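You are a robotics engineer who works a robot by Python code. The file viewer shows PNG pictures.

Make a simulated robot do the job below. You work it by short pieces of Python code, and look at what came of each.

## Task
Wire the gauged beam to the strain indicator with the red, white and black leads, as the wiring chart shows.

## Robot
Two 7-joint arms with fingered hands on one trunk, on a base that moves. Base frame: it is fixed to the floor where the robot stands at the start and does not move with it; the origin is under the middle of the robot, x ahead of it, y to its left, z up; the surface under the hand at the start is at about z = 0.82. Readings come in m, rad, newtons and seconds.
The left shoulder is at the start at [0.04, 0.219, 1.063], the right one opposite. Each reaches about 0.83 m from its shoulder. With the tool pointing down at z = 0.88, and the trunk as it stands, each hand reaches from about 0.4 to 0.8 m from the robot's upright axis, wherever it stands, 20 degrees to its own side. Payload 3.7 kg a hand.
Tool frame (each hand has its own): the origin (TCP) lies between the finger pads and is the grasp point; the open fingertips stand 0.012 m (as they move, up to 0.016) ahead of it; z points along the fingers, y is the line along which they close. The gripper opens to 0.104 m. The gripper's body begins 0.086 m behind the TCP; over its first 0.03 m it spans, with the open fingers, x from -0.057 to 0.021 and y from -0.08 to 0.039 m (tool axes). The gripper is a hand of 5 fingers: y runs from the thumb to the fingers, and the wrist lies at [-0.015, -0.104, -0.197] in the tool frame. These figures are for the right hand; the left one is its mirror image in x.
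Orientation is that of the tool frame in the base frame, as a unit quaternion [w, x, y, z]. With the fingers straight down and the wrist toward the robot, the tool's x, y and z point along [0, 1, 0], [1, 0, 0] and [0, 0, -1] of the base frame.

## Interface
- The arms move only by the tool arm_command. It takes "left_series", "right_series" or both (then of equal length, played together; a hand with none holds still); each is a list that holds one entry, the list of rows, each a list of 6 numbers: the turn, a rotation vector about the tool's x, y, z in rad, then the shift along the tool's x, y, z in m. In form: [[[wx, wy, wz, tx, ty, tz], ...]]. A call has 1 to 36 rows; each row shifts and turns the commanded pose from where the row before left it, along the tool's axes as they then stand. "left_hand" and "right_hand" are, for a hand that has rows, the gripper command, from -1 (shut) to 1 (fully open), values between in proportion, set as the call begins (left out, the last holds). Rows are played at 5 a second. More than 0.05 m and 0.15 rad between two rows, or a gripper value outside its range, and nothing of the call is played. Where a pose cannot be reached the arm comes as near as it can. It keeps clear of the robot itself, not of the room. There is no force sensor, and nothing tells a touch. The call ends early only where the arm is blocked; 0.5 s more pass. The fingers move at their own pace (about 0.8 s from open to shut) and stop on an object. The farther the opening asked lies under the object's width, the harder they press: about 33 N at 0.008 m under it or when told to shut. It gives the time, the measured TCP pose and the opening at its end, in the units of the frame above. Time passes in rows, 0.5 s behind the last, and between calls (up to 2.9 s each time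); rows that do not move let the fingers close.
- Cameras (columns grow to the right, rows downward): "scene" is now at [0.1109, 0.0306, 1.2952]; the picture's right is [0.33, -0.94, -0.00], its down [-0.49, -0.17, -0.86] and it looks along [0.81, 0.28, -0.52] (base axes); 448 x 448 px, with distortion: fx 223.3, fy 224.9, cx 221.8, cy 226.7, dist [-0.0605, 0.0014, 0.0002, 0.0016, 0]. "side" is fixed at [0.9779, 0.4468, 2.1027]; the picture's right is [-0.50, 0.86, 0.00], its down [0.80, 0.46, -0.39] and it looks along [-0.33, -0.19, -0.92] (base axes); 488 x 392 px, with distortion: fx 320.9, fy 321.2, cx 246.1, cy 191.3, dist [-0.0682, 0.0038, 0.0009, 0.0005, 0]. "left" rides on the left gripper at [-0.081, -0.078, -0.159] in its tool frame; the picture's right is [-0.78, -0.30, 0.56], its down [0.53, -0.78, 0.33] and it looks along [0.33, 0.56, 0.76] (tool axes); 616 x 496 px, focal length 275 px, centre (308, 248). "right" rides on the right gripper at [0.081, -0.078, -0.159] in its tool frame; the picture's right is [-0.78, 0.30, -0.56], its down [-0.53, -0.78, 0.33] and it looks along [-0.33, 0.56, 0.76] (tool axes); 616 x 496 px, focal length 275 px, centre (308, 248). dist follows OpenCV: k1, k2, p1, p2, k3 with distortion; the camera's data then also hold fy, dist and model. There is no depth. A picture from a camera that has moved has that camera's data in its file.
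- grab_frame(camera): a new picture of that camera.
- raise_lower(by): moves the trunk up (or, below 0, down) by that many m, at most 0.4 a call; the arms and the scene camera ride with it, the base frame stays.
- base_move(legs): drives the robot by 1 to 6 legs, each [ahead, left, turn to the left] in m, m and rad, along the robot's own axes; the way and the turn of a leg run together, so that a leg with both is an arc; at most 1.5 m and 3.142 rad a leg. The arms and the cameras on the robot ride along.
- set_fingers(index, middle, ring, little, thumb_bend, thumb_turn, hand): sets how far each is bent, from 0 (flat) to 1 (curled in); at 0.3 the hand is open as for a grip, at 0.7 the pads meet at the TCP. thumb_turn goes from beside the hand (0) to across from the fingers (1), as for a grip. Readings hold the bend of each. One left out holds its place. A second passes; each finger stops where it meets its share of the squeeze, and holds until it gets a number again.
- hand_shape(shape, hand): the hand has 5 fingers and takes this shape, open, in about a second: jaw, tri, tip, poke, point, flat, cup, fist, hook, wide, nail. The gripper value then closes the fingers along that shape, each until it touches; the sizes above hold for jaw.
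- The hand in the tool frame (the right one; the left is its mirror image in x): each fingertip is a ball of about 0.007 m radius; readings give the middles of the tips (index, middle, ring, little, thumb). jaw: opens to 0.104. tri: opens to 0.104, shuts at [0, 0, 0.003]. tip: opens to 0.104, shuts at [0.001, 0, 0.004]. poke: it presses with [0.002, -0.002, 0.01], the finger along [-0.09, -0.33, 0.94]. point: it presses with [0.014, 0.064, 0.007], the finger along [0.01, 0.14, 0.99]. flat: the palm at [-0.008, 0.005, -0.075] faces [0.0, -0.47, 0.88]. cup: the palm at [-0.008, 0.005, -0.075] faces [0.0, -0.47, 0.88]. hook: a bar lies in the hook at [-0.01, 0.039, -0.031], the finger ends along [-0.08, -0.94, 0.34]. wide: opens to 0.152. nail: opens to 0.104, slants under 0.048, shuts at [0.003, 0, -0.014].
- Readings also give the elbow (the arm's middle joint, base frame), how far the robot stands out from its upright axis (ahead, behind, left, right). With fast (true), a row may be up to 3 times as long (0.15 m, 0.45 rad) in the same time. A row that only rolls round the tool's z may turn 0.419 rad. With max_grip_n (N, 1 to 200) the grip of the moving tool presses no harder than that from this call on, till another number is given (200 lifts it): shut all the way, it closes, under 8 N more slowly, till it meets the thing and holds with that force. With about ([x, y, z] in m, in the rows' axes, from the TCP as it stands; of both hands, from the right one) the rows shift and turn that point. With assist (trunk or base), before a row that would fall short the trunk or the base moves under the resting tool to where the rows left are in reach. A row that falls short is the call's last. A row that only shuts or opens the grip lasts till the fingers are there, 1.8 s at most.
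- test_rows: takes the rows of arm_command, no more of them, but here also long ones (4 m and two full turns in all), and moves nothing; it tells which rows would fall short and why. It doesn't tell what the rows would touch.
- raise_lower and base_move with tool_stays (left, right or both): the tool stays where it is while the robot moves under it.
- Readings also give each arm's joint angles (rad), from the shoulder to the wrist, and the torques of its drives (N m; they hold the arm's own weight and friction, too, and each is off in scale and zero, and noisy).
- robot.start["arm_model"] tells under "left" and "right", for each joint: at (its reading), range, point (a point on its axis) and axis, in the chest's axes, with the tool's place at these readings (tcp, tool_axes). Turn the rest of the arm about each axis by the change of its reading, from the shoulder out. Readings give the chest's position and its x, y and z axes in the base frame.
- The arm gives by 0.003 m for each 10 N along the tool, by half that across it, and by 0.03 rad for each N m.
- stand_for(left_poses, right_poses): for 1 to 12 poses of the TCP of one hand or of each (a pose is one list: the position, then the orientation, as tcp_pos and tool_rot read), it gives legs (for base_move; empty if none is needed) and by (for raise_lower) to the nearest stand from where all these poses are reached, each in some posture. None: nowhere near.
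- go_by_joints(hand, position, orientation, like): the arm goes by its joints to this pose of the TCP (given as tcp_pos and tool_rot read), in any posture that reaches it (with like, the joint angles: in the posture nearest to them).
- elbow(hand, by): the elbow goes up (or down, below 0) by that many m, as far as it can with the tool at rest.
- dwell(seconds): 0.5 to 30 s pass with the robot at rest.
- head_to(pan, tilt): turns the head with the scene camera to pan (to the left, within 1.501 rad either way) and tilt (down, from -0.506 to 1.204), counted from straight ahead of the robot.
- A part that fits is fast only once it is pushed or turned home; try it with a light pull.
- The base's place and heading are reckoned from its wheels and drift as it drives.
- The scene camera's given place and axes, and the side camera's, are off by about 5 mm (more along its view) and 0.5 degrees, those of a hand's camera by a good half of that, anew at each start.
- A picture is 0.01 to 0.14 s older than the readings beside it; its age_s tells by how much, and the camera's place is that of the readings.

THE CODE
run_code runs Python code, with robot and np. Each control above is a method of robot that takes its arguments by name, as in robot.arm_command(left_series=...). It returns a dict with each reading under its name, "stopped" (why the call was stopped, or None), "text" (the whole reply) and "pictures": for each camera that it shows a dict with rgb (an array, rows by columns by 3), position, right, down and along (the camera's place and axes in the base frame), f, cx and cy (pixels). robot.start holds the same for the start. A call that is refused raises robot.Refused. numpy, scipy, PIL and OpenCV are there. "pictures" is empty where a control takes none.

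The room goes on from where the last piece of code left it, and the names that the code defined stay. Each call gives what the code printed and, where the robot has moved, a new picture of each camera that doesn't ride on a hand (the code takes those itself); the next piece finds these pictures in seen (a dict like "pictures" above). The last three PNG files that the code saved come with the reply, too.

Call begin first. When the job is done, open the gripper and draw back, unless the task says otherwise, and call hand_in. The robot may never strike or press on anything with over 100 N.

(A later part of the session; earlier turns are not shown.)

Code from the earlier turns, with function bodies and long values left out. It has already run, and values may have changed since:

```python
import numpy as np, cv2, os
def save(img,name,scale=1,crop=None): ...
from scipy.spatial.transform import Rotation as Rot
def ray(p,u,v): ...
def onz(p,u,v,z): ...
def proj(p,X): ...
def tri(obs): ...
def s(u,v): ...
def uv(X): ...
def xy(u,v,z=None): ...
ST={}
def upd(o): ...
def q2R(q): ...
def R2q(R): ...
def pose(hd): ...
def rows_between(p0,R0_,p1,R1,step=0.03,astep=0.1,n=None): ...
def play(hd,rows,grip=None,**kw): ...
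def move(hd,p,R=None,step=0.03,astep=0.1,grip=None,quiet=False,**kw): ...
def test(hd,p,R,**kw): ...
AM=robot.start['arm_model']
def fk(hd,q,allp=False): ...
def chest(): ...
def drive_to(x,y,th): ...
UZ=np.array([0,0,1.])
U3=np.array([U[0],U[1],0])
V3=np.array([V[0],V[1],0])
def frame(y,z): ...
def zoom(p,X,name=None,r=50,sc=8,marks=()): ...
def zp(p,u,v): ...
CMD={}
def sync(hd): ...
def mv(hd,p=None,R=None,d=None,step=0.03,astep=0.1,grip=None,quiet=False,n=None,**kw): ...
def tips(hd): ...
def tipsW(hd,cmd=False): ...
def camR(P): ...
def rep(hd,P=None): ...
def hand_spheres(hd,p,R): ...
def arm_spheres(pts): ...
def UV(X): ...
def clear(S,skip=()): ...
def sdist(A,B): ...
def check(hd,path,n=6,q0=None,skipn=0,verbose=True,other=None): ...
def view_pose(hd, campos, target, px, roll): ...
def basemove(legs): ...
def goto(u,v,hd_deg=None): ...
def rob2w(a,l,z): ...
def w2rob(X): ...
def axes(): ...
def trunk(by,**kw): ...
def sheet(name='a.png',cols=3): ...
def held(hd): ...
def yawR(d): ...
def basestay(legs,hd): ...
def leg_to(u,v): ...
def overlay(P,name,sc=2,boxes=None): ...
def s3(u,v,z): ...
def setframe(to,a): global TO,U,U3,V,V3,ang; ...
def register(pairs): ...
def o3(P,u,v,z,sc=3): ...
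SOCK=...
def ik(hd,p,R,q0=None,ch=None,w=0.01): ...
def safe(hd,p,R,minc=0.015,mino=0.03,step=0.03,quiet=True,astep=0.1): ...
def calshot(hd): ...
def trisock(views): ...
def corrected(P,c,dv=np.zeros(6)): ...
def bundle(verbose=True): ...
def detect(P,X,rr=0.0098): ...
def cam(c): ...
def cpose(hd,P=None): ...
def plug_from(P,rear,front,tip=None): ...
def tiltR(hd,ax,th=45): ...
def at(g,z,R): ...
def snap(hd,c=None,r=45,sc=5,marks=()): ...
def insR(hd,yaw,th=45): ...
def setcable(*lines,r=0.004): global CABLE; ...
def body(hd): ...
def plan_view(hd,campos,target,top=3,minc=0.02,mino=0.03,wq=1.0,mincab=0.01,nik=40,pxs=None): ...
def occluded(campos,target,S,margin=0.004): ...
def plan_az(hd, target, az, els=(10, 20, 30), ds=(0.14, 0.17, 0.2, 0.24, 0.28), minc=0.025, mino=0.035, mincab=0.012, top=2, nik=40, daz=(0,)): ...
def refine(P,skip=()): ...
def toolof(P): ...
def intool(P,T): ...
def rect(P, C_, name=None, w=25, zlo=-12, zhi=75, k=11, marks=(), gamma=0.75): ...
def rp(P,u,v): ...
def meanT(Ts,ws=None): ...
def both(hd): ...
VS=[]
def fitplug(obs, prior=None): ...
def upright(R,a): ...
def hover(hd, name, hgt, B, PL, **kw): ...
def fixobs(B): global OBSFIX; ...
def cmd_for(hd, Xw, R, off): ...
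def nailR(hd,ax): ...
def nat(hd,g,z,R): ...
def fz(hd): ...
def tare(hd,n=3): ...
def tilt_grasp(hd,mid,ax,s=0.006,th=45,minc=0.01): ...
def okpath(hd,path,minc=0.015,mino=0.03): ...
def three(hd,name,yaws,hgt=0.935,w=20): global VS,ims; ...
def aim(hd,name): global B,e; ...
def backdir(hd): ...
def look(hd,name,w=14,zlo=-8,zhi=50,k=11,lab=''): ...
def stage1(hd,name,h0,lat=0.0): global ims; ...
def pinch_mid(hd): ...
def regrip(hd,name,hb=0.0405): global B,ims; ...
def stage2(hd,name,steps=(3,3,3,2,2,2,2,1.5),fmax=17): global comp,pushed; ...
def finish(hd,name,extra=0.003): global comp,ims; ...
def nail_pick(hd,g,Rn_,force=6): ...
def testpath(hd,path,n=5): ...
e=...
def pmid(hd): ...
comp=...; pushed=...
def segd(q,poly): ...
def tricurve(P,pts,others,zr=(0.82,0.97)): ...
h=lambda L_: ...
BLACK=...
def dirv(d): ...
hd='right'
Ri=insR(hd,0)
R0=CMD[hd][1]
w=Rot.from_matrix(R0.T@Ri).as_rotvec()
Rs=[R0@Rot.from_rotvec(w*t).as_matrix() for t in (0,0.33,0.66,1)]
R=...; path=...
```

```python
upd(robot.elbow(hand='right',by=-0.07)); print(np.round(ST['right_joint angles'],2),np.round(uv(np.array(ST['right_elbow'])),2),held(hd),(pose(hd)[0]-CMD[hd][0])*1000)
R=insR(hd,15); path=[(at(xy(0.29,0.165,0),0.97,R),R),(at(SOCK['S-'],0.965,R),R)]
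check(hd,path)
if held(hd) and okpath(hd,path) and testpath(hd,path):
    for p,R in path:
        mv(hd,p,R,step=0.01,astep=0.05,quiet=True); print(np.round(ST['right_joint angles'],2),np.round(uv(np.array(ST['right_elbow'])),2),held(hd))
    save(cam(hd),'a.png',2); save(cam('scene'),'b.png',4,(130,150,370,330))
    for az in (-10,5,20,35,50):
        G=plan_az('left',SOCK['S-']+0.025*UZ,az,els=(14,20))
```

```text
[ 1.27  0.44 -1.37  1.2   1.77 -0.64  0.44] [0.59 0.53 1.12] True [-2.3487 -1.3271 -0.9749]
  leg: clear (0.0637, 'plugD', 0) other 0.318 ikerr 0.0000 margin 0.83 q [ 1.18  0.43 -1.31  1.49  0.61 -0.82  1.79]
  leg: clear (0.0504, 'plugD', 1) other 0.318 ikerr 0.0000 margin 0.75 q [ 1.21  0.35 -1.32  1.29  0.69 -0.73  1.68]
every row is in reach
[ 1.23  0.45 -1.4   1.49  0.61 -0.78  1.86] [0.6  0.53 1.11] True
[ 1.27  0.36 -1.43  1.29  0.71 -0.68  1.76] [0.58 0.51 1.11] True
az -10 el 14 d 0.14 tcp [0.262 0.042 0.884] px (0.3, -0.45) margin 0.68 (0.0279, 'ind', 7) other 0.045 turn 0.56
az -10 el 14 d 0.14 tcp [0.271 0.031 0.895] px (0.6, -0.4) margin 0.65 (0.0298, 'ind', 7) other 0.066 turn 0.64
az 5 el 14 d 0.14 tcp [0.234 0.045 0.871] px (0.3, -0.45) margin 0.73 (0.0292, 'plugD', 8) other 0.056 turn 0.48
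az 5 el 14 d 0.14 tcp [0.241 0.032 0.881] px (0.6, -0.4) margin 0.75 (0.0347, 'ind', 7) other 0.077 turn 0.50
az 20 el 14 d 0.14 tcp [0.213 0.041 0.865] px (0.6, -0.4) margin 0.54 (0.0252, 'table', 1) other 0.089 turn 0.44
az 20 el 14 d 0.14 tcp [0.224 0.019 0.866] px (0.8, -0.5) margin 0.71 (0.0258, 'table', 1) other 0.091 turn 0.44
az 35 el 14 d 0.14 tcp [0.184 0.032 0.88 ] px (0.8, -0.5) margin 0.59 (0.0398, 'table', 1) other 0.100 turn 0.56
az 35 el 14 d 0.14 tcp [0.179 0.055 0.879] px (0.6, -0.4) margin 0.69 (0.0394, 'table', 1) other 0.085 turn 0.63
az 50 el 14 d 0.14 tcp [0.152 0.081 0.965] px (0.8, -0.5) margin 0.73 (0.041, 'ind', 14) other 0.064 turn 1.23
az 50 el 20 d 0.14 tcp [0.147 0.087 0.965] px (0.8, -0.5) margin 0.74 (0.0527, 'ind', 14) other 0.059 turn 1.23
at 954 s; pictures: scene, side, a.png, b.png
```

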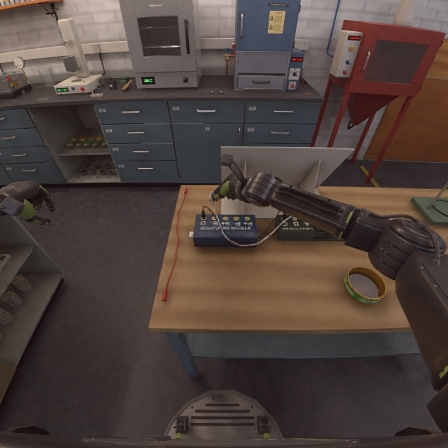

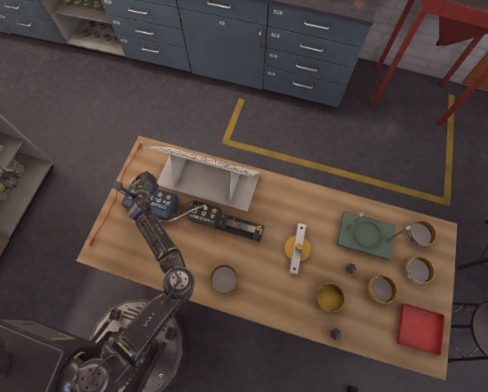

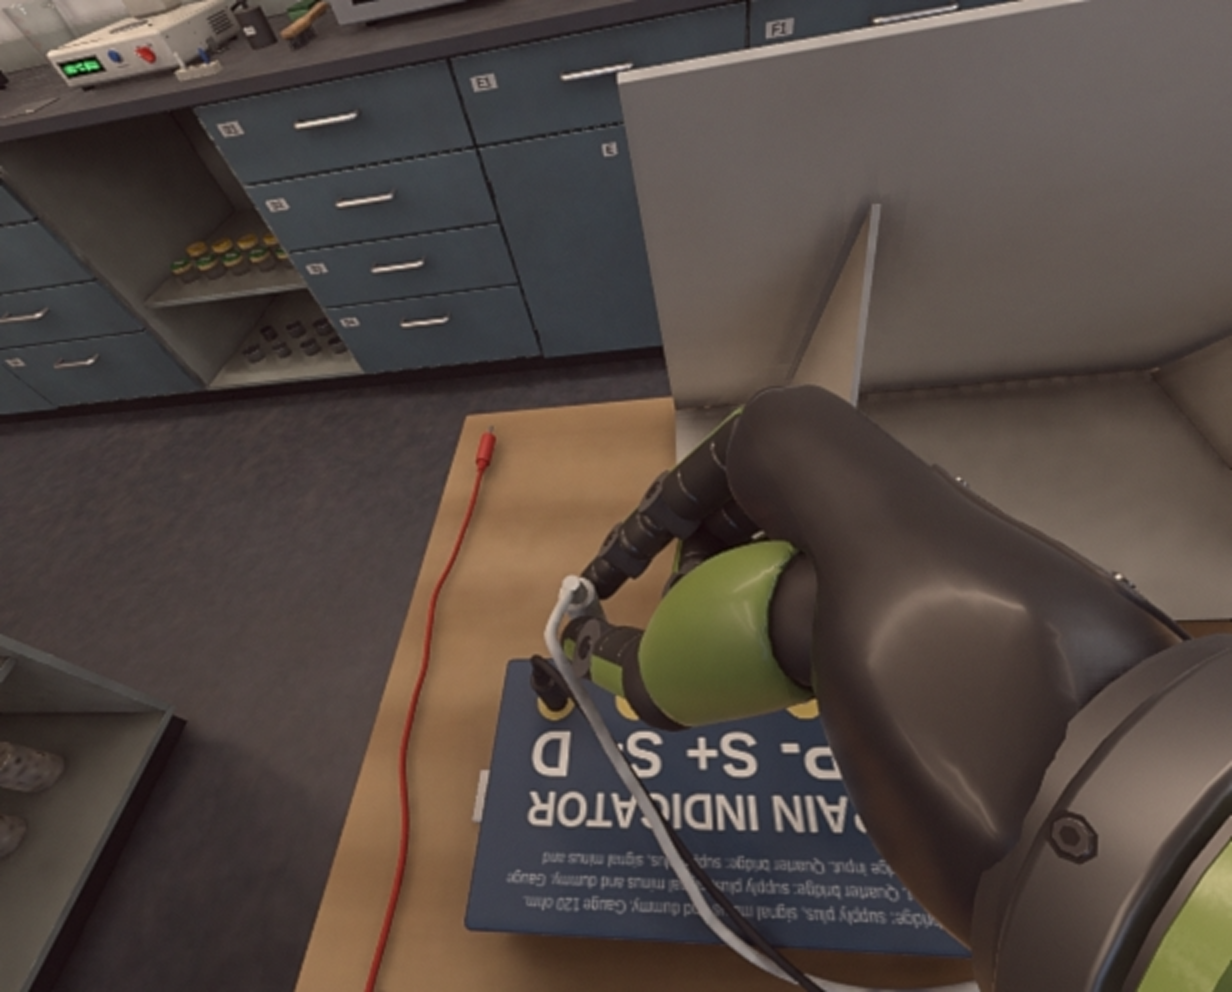

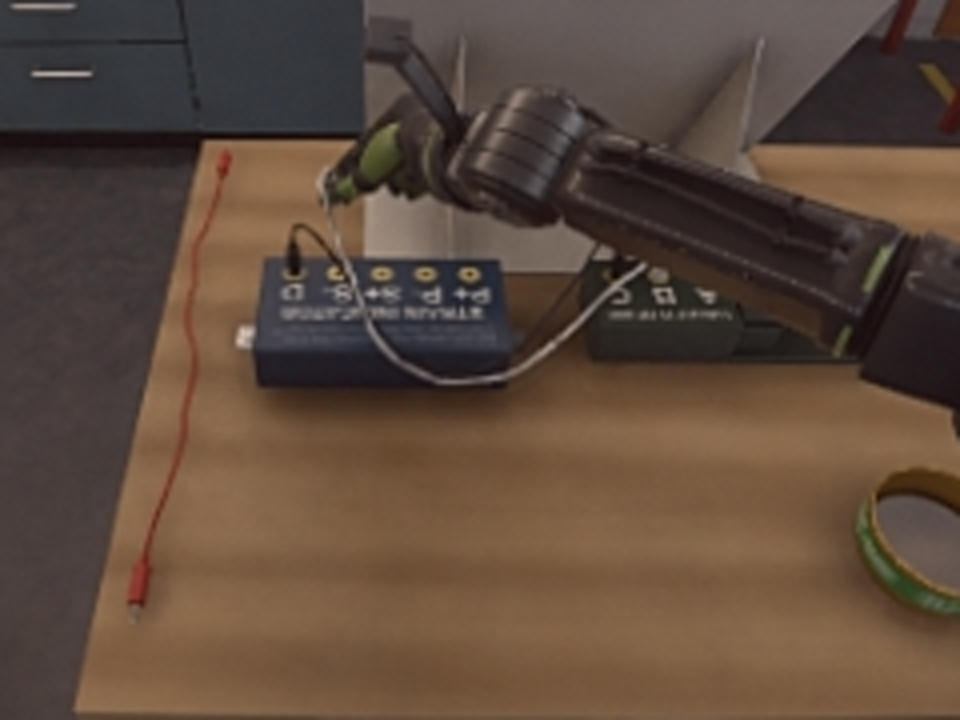

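```python
WHITE=[(0.256,0.435,0.905),(0.30,0.37,0.885),(0.36,0.29,0.875),(0.36,0.23,0.885),(0.33,0.18,0.92),(0.285,0.15,0.965)]
setcable(BLACK,WHITE,r=0.003)
G=plan_az('left',SOCK['S-']+0.025*UZ,28,els=(14,18),ds=(0.15,0.16),daz=(-4,0,4),top=4)
p_,R_=G[0][1:3]
ok=safe('left',p_+0.07*UZ+0.04*U3-0.04*V3,R_) and safe('left',p_,R_,step=0.02)
print(ok)
if ok:
    three('right','S-',[45,-12,8],hgt=0.938)
    save(VS[-1],'b.png',2); print(np.round(ST['right_joint angles'],2))
```

```text
az 24 el 14 d 0.15 tcp [0.221 0.017 0.872] px (0.8, -0.5) margin 0.61 (0.032, 'table', 1) other 0.101 turn 0.45
az 24 el 14 d 0.15 tcp [0.212 0.039 0.871] px (0.6, -0.4) margin 0.57 (0.0315, 'table', 1) other 0.089 turn 0.48
az 28 el 14 d 0.15 tcp [0.21  0.02  0.876] px (0.8, -0.5) margin 0.54 (0.0358, 'table', 1) other 0.104 turn 0.48
az 32 el 14 d 0.15 tcp [0.2   0.023 0.879] px (0.8, -0.5) margin 0.58 (0.0395, 'table', 1) other 0.105 turn 0.52
True
  refine right [0. 0. 0.] {}
  refine left [-0.2  0.   0.4] {'S-': [-0.0, -0.0]}
  tool-cmd (u,v,z) mm [-3.  -0.2  0.1] [-0.   -0.05  0.07] tips [[1.5, 8.2, 4.2], [-0.3, -12.0, 2.4]]
  refine right [ 1.1 -0.6 -0.2] {'P-': [-0.1, 0.0]}
  refine left [-0.2  0.1  0.5] {'S-': [-0.0, -0.0]}
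  tool-cmd (u,v,z) mm [-2.6 -0.6 -1.3] [-0.18 -0.03 -0.12] tips [[1.5, 8.2, 4.2], [-0.3, -12.0, 2.4]]
  refine right [0. 0. 0.] {}
  refine left [-0.2  0.1  0.5] {'S-': [-0.0, -0.0]}
  tool-cmd (u,v,z) mm [-2.6 -0.3 -0.5] [-0.01  0.01  0.02] tips [[1.5, 8.2, 4.2], [-0.3, -12.0, 2.4]]
[ 1.39  0.35 -1.72  1.19  0.94 -0.42  1.69]
at 967 s; pictures: scene, side, a.png, b.png
```

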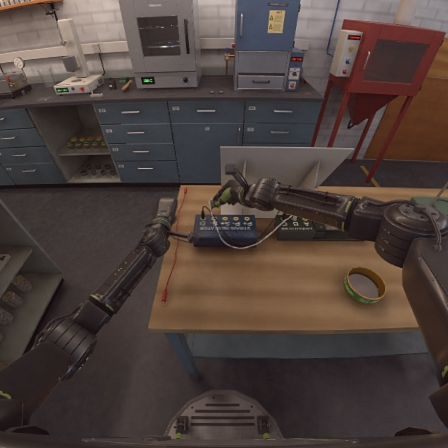

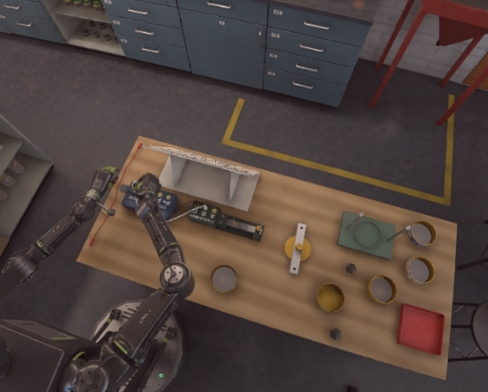

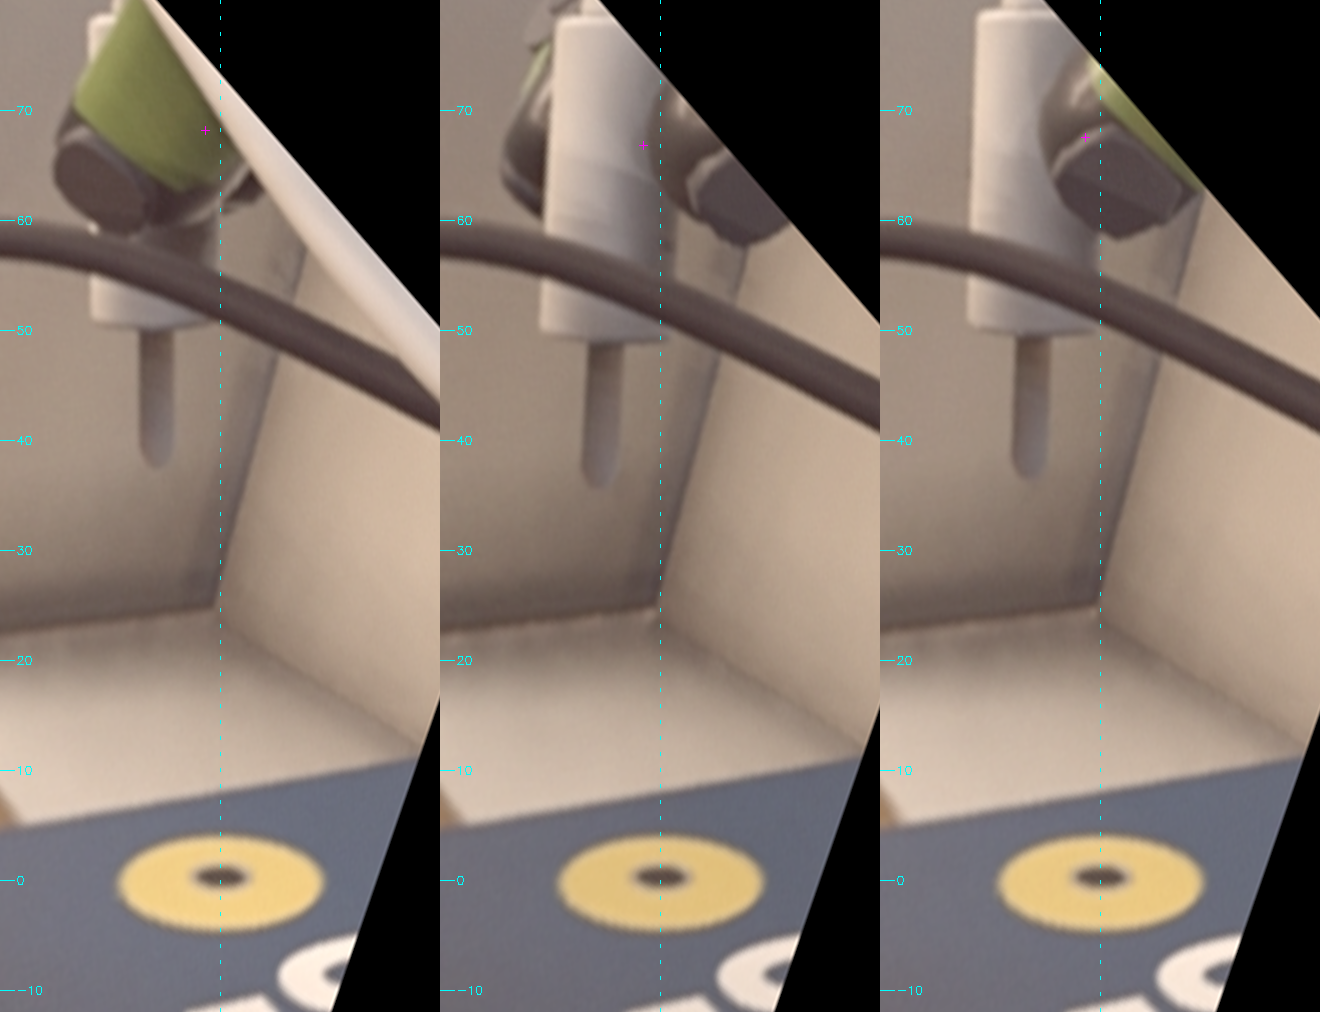

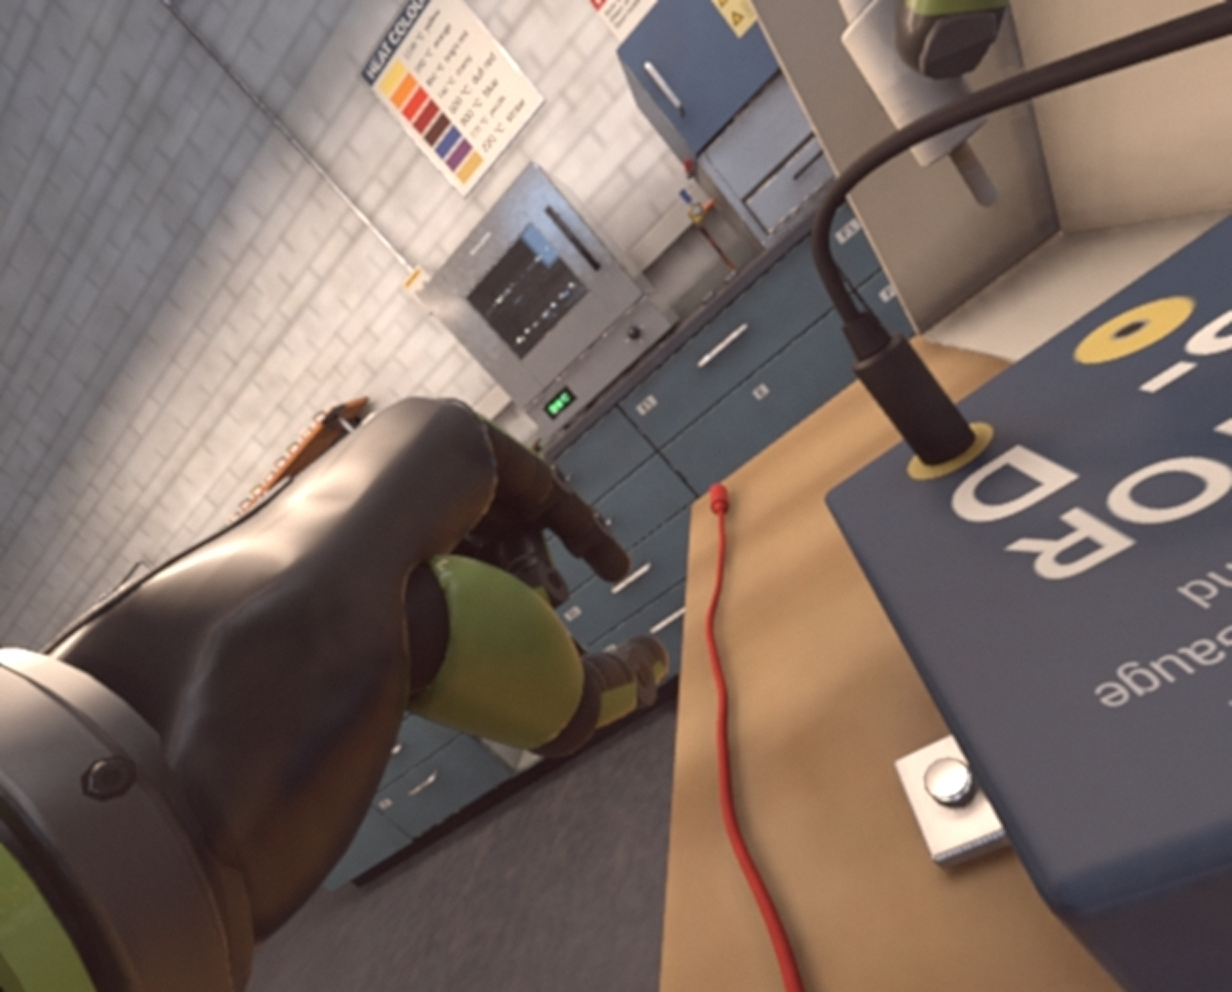

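```python
NAME='S-'
PL=fitplug([(VS[0],(157,470),(156,320),0.5),(VS[1],(159,489),(165,335),-2.9),(VS[2],(149,481),(153,327),-1.6)])
hover('right','S-',0.008,VS[2],PL,step=0.006,astep=0.03)
aim('right','S-'); print(np.round(ST['right_joint angles'],2)); zoom(cam('right'),(302,312),'b.png',r=70,sc=5);
```

```text
tip in tool [-18.7   0.1  29.3] axis [-0.6947  0.0586  0.7169] res [-0.3 -0.8 -0.4 -0.4  0.  -0.7  0.7 -0.3  0.7  0.2  0.8 -0.3  0.9  0.2 -0.2]
right cmd [ 0.6987 -0.2043  0.9123] err mm [-2.1 -2.5 -2.6] deg [ 0. -0. -0.] w 0.0041
  refine right [0. 0. 0.] {}
  refine left [-0.2  0.1  0.4] {'S-': [-0.0, -0.0]}
  tool-cmd (u,v,z) mm [-2.7 -0.9 -1.8] [0.06 0.01 0.06] tips [[1.5, 8.2, 4.2], [-0.3, -12.0, 2.4]]
tip - socket (u,v,z) [-0.     -0.0005  0.0066] axis [ 0.0001  0.0013 -1.    ]
[ 1.39  0.32 -1.78  1.1   1.11 -0.37  1.57]
b.png origin 232 242 scale 5
at 969 s; pictures: scene, side, a.png, b.png
```

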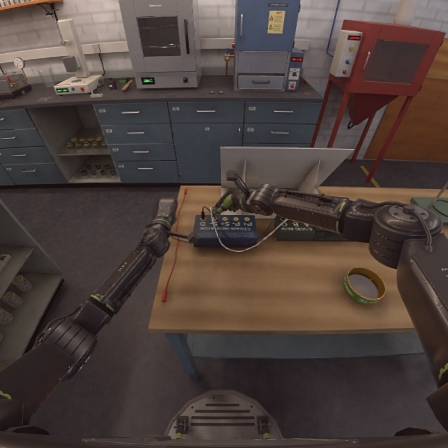

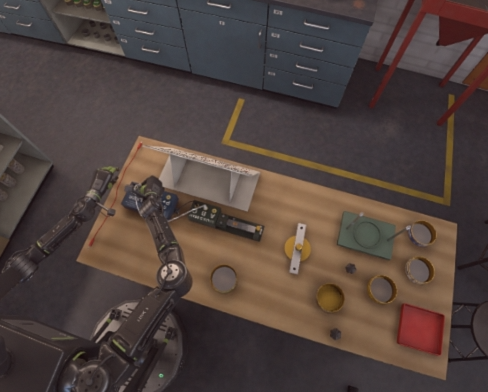

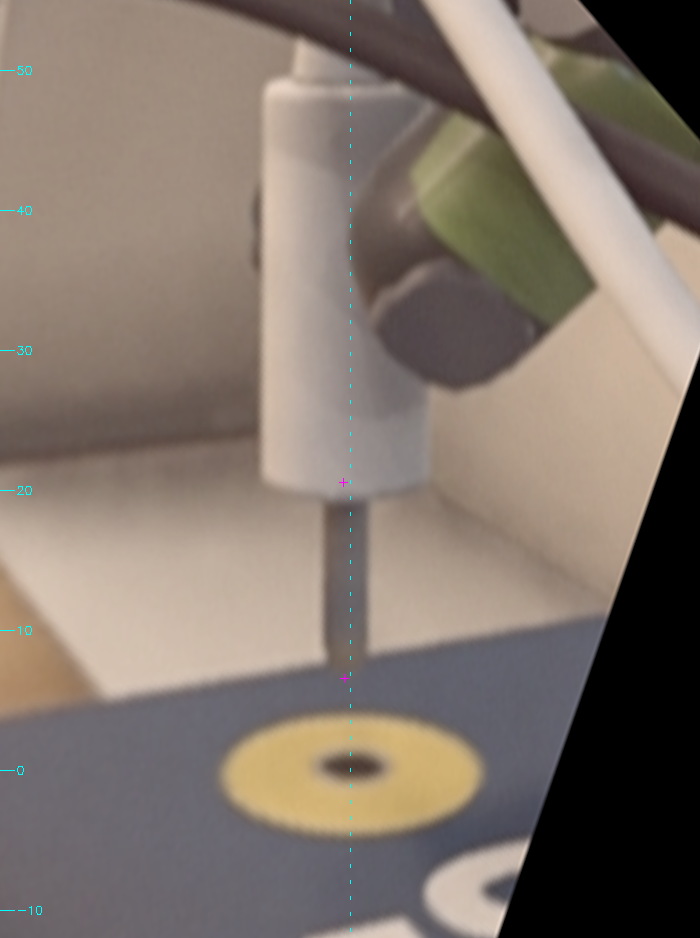

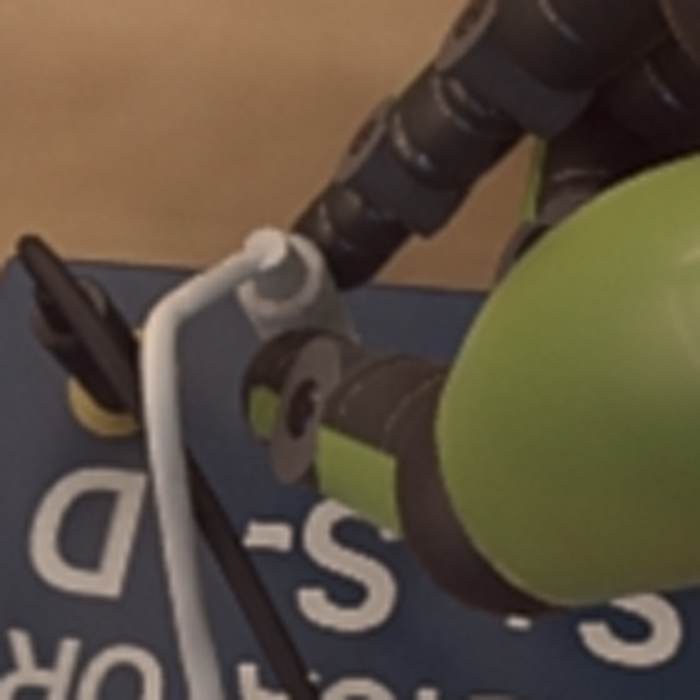

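```python
stage1('right','S-',0.007,lat=0.0003)
```

```text
1.0 err uvz [-2.2 -1.3  0.4] tips [[1.5, 8.2, 4.2], [-0.3, -12.0, 2.4]] F [0.7 0.9 0.1]
-1.0 err uvz [-2.3 -1.  -0.8] tips [[1.5, 8.2, 4.2], [-0.3, -12.0, 2.4]] F [2.  1.9 1.3]
-3.0 err uvz [-2.5 -0.2  0.1] tips [[1.5, 8.2, 4.2], [-0.3, -12.0, 2.4]] F [1.5 1.9 2.1]
-5.0 err uvz [-1.4 -0.9  1.2] tips [[1.5, 8.2, 4.2], [-0.3, -12.0, 2.4]] F [0.9 1.3 1.5]
-7.0 err uvz [-2.1  0.7  0.5] tips [[2.5, 8.2, 4.6], [-0.5, -11.6, 3.3]] F [-2.  -0.6  2.7]
-9.0 err uvz [-3.8 -0.  -0.1] tips [[2.5, 6.7, 3.5], [-0.5, -11.6, 3.3]] F [2.7 1.7 4.5]
-10.5 err uvz [-2.6  0.8  0.5] tips [[2.5, 6.7, 3.5], [-0.5, -11.6, 3.3]] F [0.7 0.5 5. ]
at 975 s; pictures: scene, side, a.png
```

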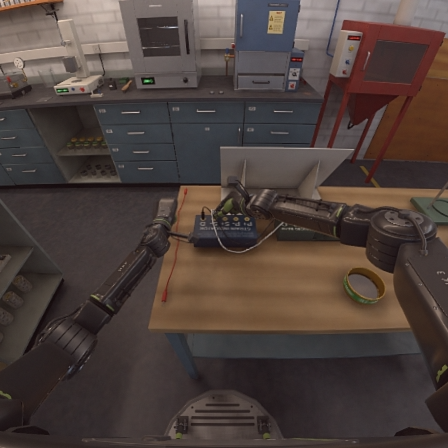

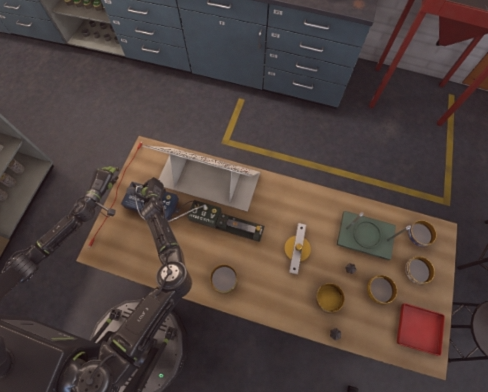

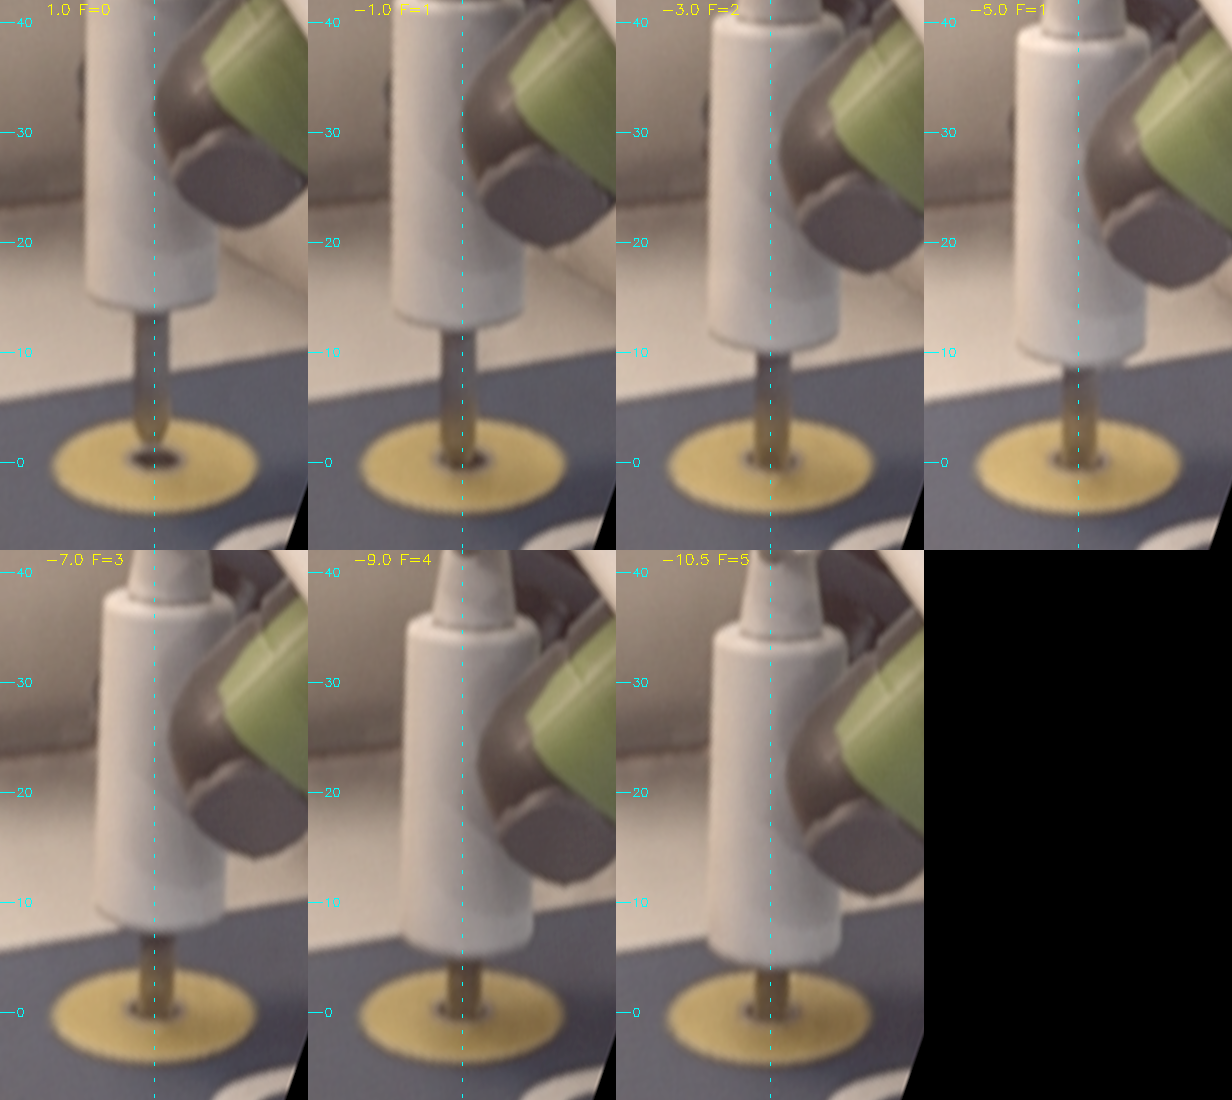

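```python
regrip(hd,'S-')
B,d=pmid(hd); print('pinch',np.round(d,1)); sheet(cols=2); zoom(cam('right'),(302,312),'b.png',r=70,sc=5);
```

```text
refine right [0. 0. 0.] {}
  refine left [0. 0. 0.] {}
  tool-cmd (u,v,z) mm [-2.  -0.  -1.1] [ 0.09 -0.07  0.06] tips [[-0.2, 17.8, 4.2], [0.1, -18.2, 2.5]]
  centring [-0.4  0.9 -0.4]
open err uvz [-3.  -1.1 -0.3] tips [[-0.2, 17.8, 4.2], [0.1, -18.2, 2.5]] F [-0.9 -0.6 -0.7]
shut err uvz [-3.  -1.   0.2] tips [[1.1, 9.1, 4.1], [0.4, -6.8, 3.0]] F [-1.  -1.3  0.5]
  refine right [0. 0. 0.] {}
  refine left [0. 0. 0.] {}
  tool-cmd (u,v,z) mm [-2.4 -0.3 -0.1] [ 0.07 -0.06  0.08] tips [[1.1, 9.1, 4.1], [0.4, -6.8, 3.0]]
pinch [-2.3  0.5 41.2]
b.png origin 232 242 scale 5
at 982 s; pictures: scene, side, a.png, b.png
```

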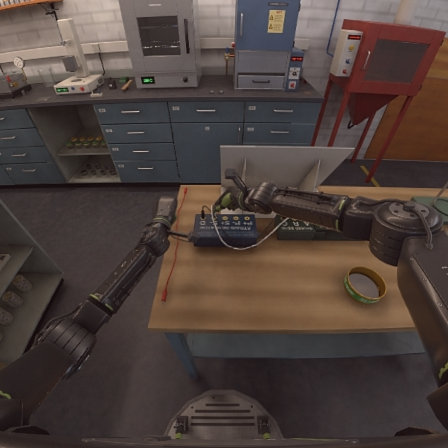

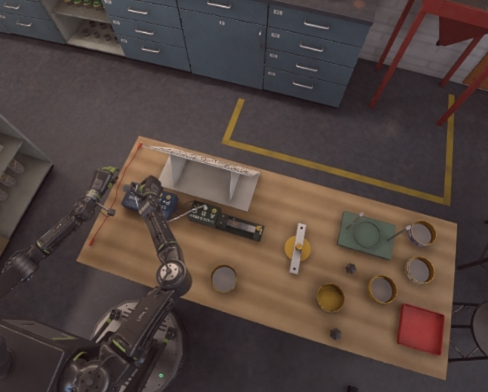

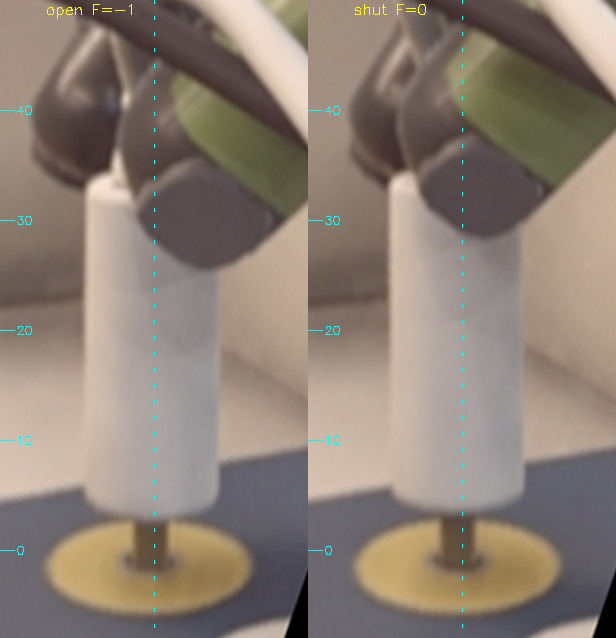

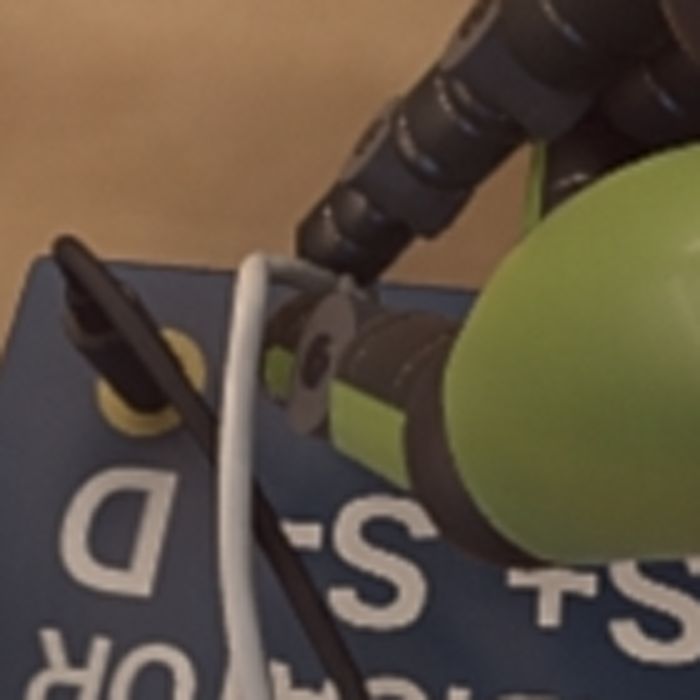

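```python
def press(hd,name,steps=(3,3,3,2,2,2,2),fmax=17):
    global comp,pushed,B,NAME
    NAME=name; ydir=CMD[hd][1][:,1].copy(); ydir[2]=0; ydir/=np.linalg.norm(ydir); yuv=np.array([U3,V3,UZ])@ydir; fl=0; snapd=False
    for dz in steps:
        mv(hd,d=-dz/1000*UZ,quiet=True); pushed+=dz; f=fz(hd); c_=0.00025*max(f[2],0)
        mv(hd,d=(c_-comp)*(backdir(hd)-0.2*ydir),quiet=True); comp=c_
        B,d=pmid(hd); print('   pinch',np.round(d,1))
        ey=d@yuv
        if abs(ey)>0.9: mv(hd,d=-np.clip(0.5*ey,-1,1)/1000*ydir,quiet=True)
        f=look(hd,name,lab='-%.1f'%pushed)
        if f[2]>fmax or np.hypot(f[0],f[1])>9: break
        if d[2]<33.5: print('home?'); break
    sheet(cols=5)
mv(hd,d=0.0015*U3,quiet=True); comp=0; pushed=0; press(hd,'S-')
```

```text
refine right [0. 0. 0.] {}
  refine left [0. 0. 0.] {}
  tool-cmd (u,v,z) mm [-2.7 -0.9  1.6] [-0.17  0.04  0.04] tips [[1.1, 9.1, 4.1], [0.4, -6.8, 3.0]]
   pinch [-0.8  0.6 39.9]
-3.0 err uvz [-2.9 -0.6  1.2] tips [[1.1, 9.1, 4.1], [0.4, -6.8, 3.0]] F [-1.3 -0.9  4.2]
  refine right [0. 0. 0.] {}
  refine left [0. 0. 0.] {}
  tool-cmd (u,v,z) mm [-3.5 -2.7  3.8] [-0.23  0.11  0.14] tips [[1.1, 9.1, 4.1], [0.4, -6.8, 3.0]]
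   pinch [-0.9 -0.4 39.1]
-6.0 err uvz [-4.1 -3.7  4.1] tips [[1.1, 9.1, 4.1], [0.4, -6.8, 3.0]] F [-2.9 -2.6  4.9]
  refine right [0. 0. 0.] {}
  refine left [0. 0. 0.] {}
  tool-cmd (u,v,z) mm [-3.6 -1.6  5.1] [-0.39  0.24  0.1 ] tips [[0.4, 7.6, 4.3], [0.4, -6.8, 3.0]]
   pinch [-0.1  1.2 37.1]
-9.0 err uvz [-4.3 -1.3  4.7] tips [[0.4, 7.6, 4.3], [0.4, -6.8, 3.0]] F [-1.9 -1.6  8.9]
  refine right [0. 0. 0.] {}
  refine left [0. 0. 0.] {}
  tool-cmd (u,v,z) mm [-3.2 -1.3  6.8] [-0.48  0.3   0.05] tips [[0.4, 7.6, 4.3], [0.7, -6.3, 3.4]]
   pinch [ 0.1  1.9 36.8]
-11.0 err uvz [-3.5 -1.7  6.3] tips [[0.4, 7.6, 4.3], [0.7, -6.3, 3.4]] F [-2.  -1.3 10.8]
  refine right [0. 0. 0.] {}
  refine left [0. 0. 0.] {}
  tool-cmd (u,v,z) mm [-3.3 -1.2  4.8] [-0.3   0.23  0.14] tips [[0.5, 9.5, 3.3], [0.7, -6.3, 3.4]]
   pinch [-0.9  2.2 33.1]
-13.0 err uvz [-4.1 -1.8  4.5] tips [[1.0, 7.5, 3.9], [0.7, -6.3, 3.4]] F [-5.6 -3.6  7.7]
home?
at 988 s; pictures: scene, side, a.png
```

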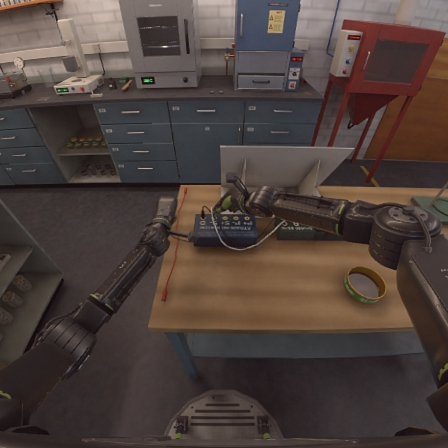

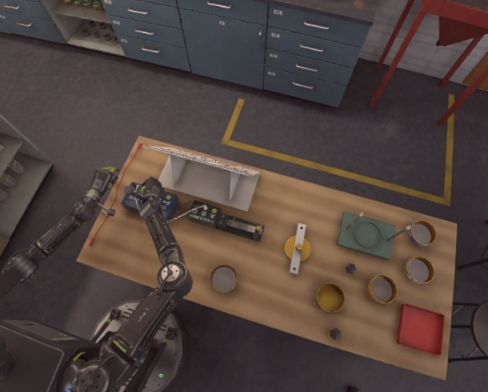

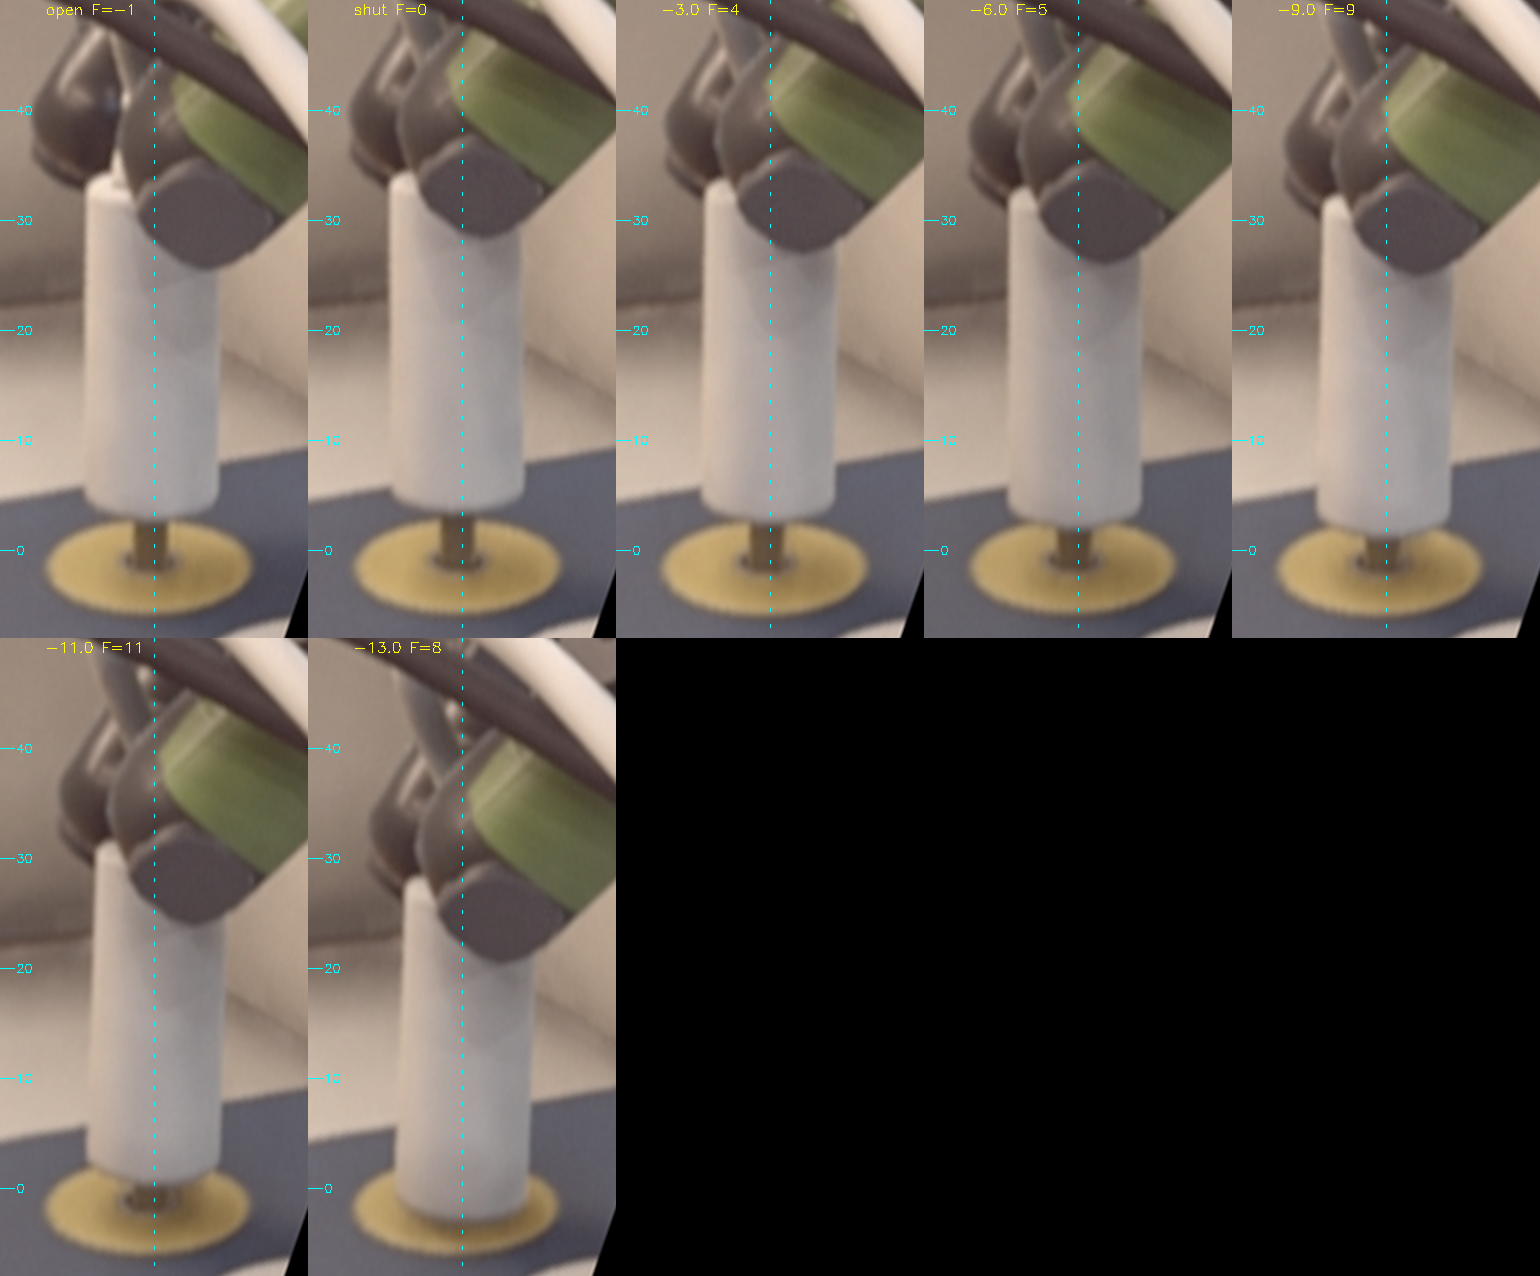

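```python
mv(hd,d=-0.0013*e,quiet=True)
mv(hd,d=-0.003*UZ+0.0004*backdir(hd),quiet=True); comp+=0.0004
finish(hd,'S-')
```

```text
firm err uvz [-5.  -2.6 10.1] tips [[2.7, 8.1, 4.4], [1.0, -7.4, 2.7]] F [-0.7 -0.9 17.3]
pull err uvz [-3.2 -0.3 -1.9] tips [[0.8, 8.4, 3.8], [-0.8, -7.0, 3.5]] F [0.  0.6 0.6]
press err uvz [-3.1 -0.8  5.6] tips [[0.8, 8.4, 3.8], [0.7, -7.0, 3.0]] F [-4.7 -2.8  9.5]
free err uvz [-2.9 -0.5 -1.6] tips [[0.5, 17.4, 3.3], [0.0, -17.8, 3.3]] F [-2.7 -2.2 -1.8]
at 996 s; pictures: scene, side, a.png
```

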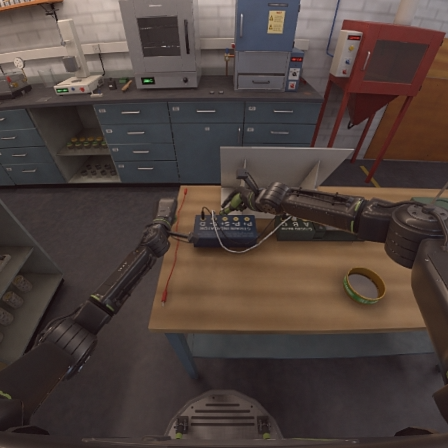

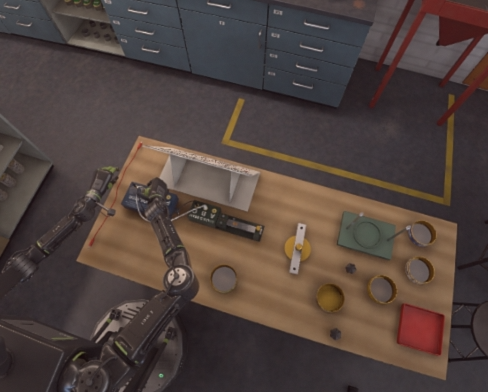

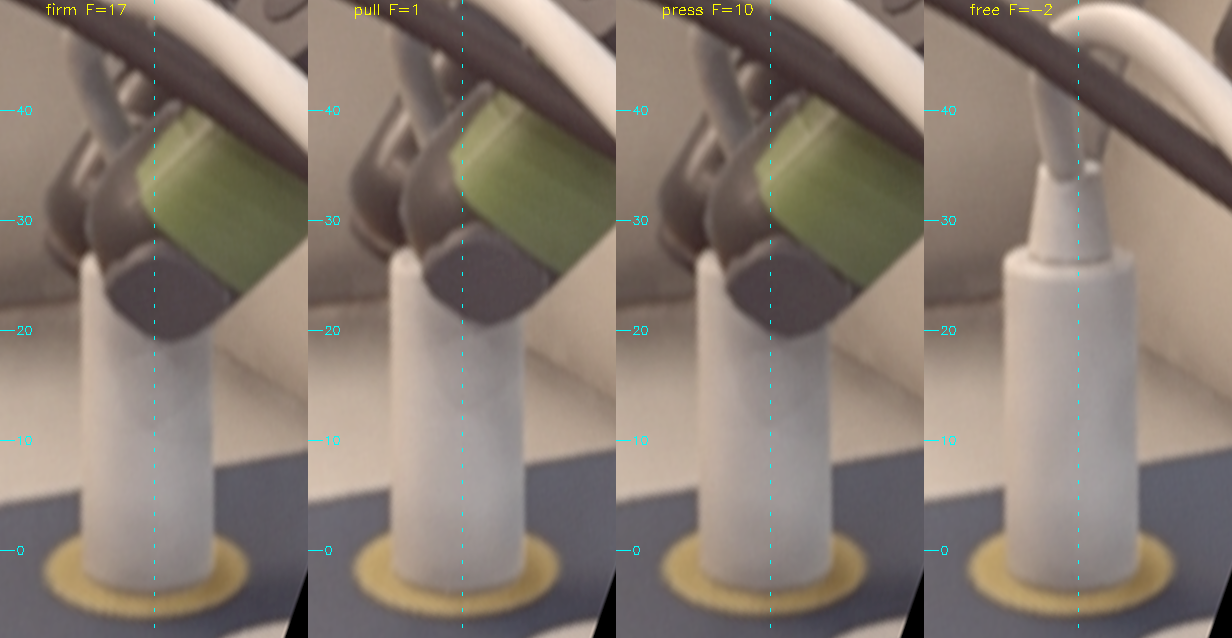

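```python
save(cam('right'),'a.png',2); save(cam('left'),'b.png',2)
```

```text
at 996 s; pictures: a.png, b.png
```

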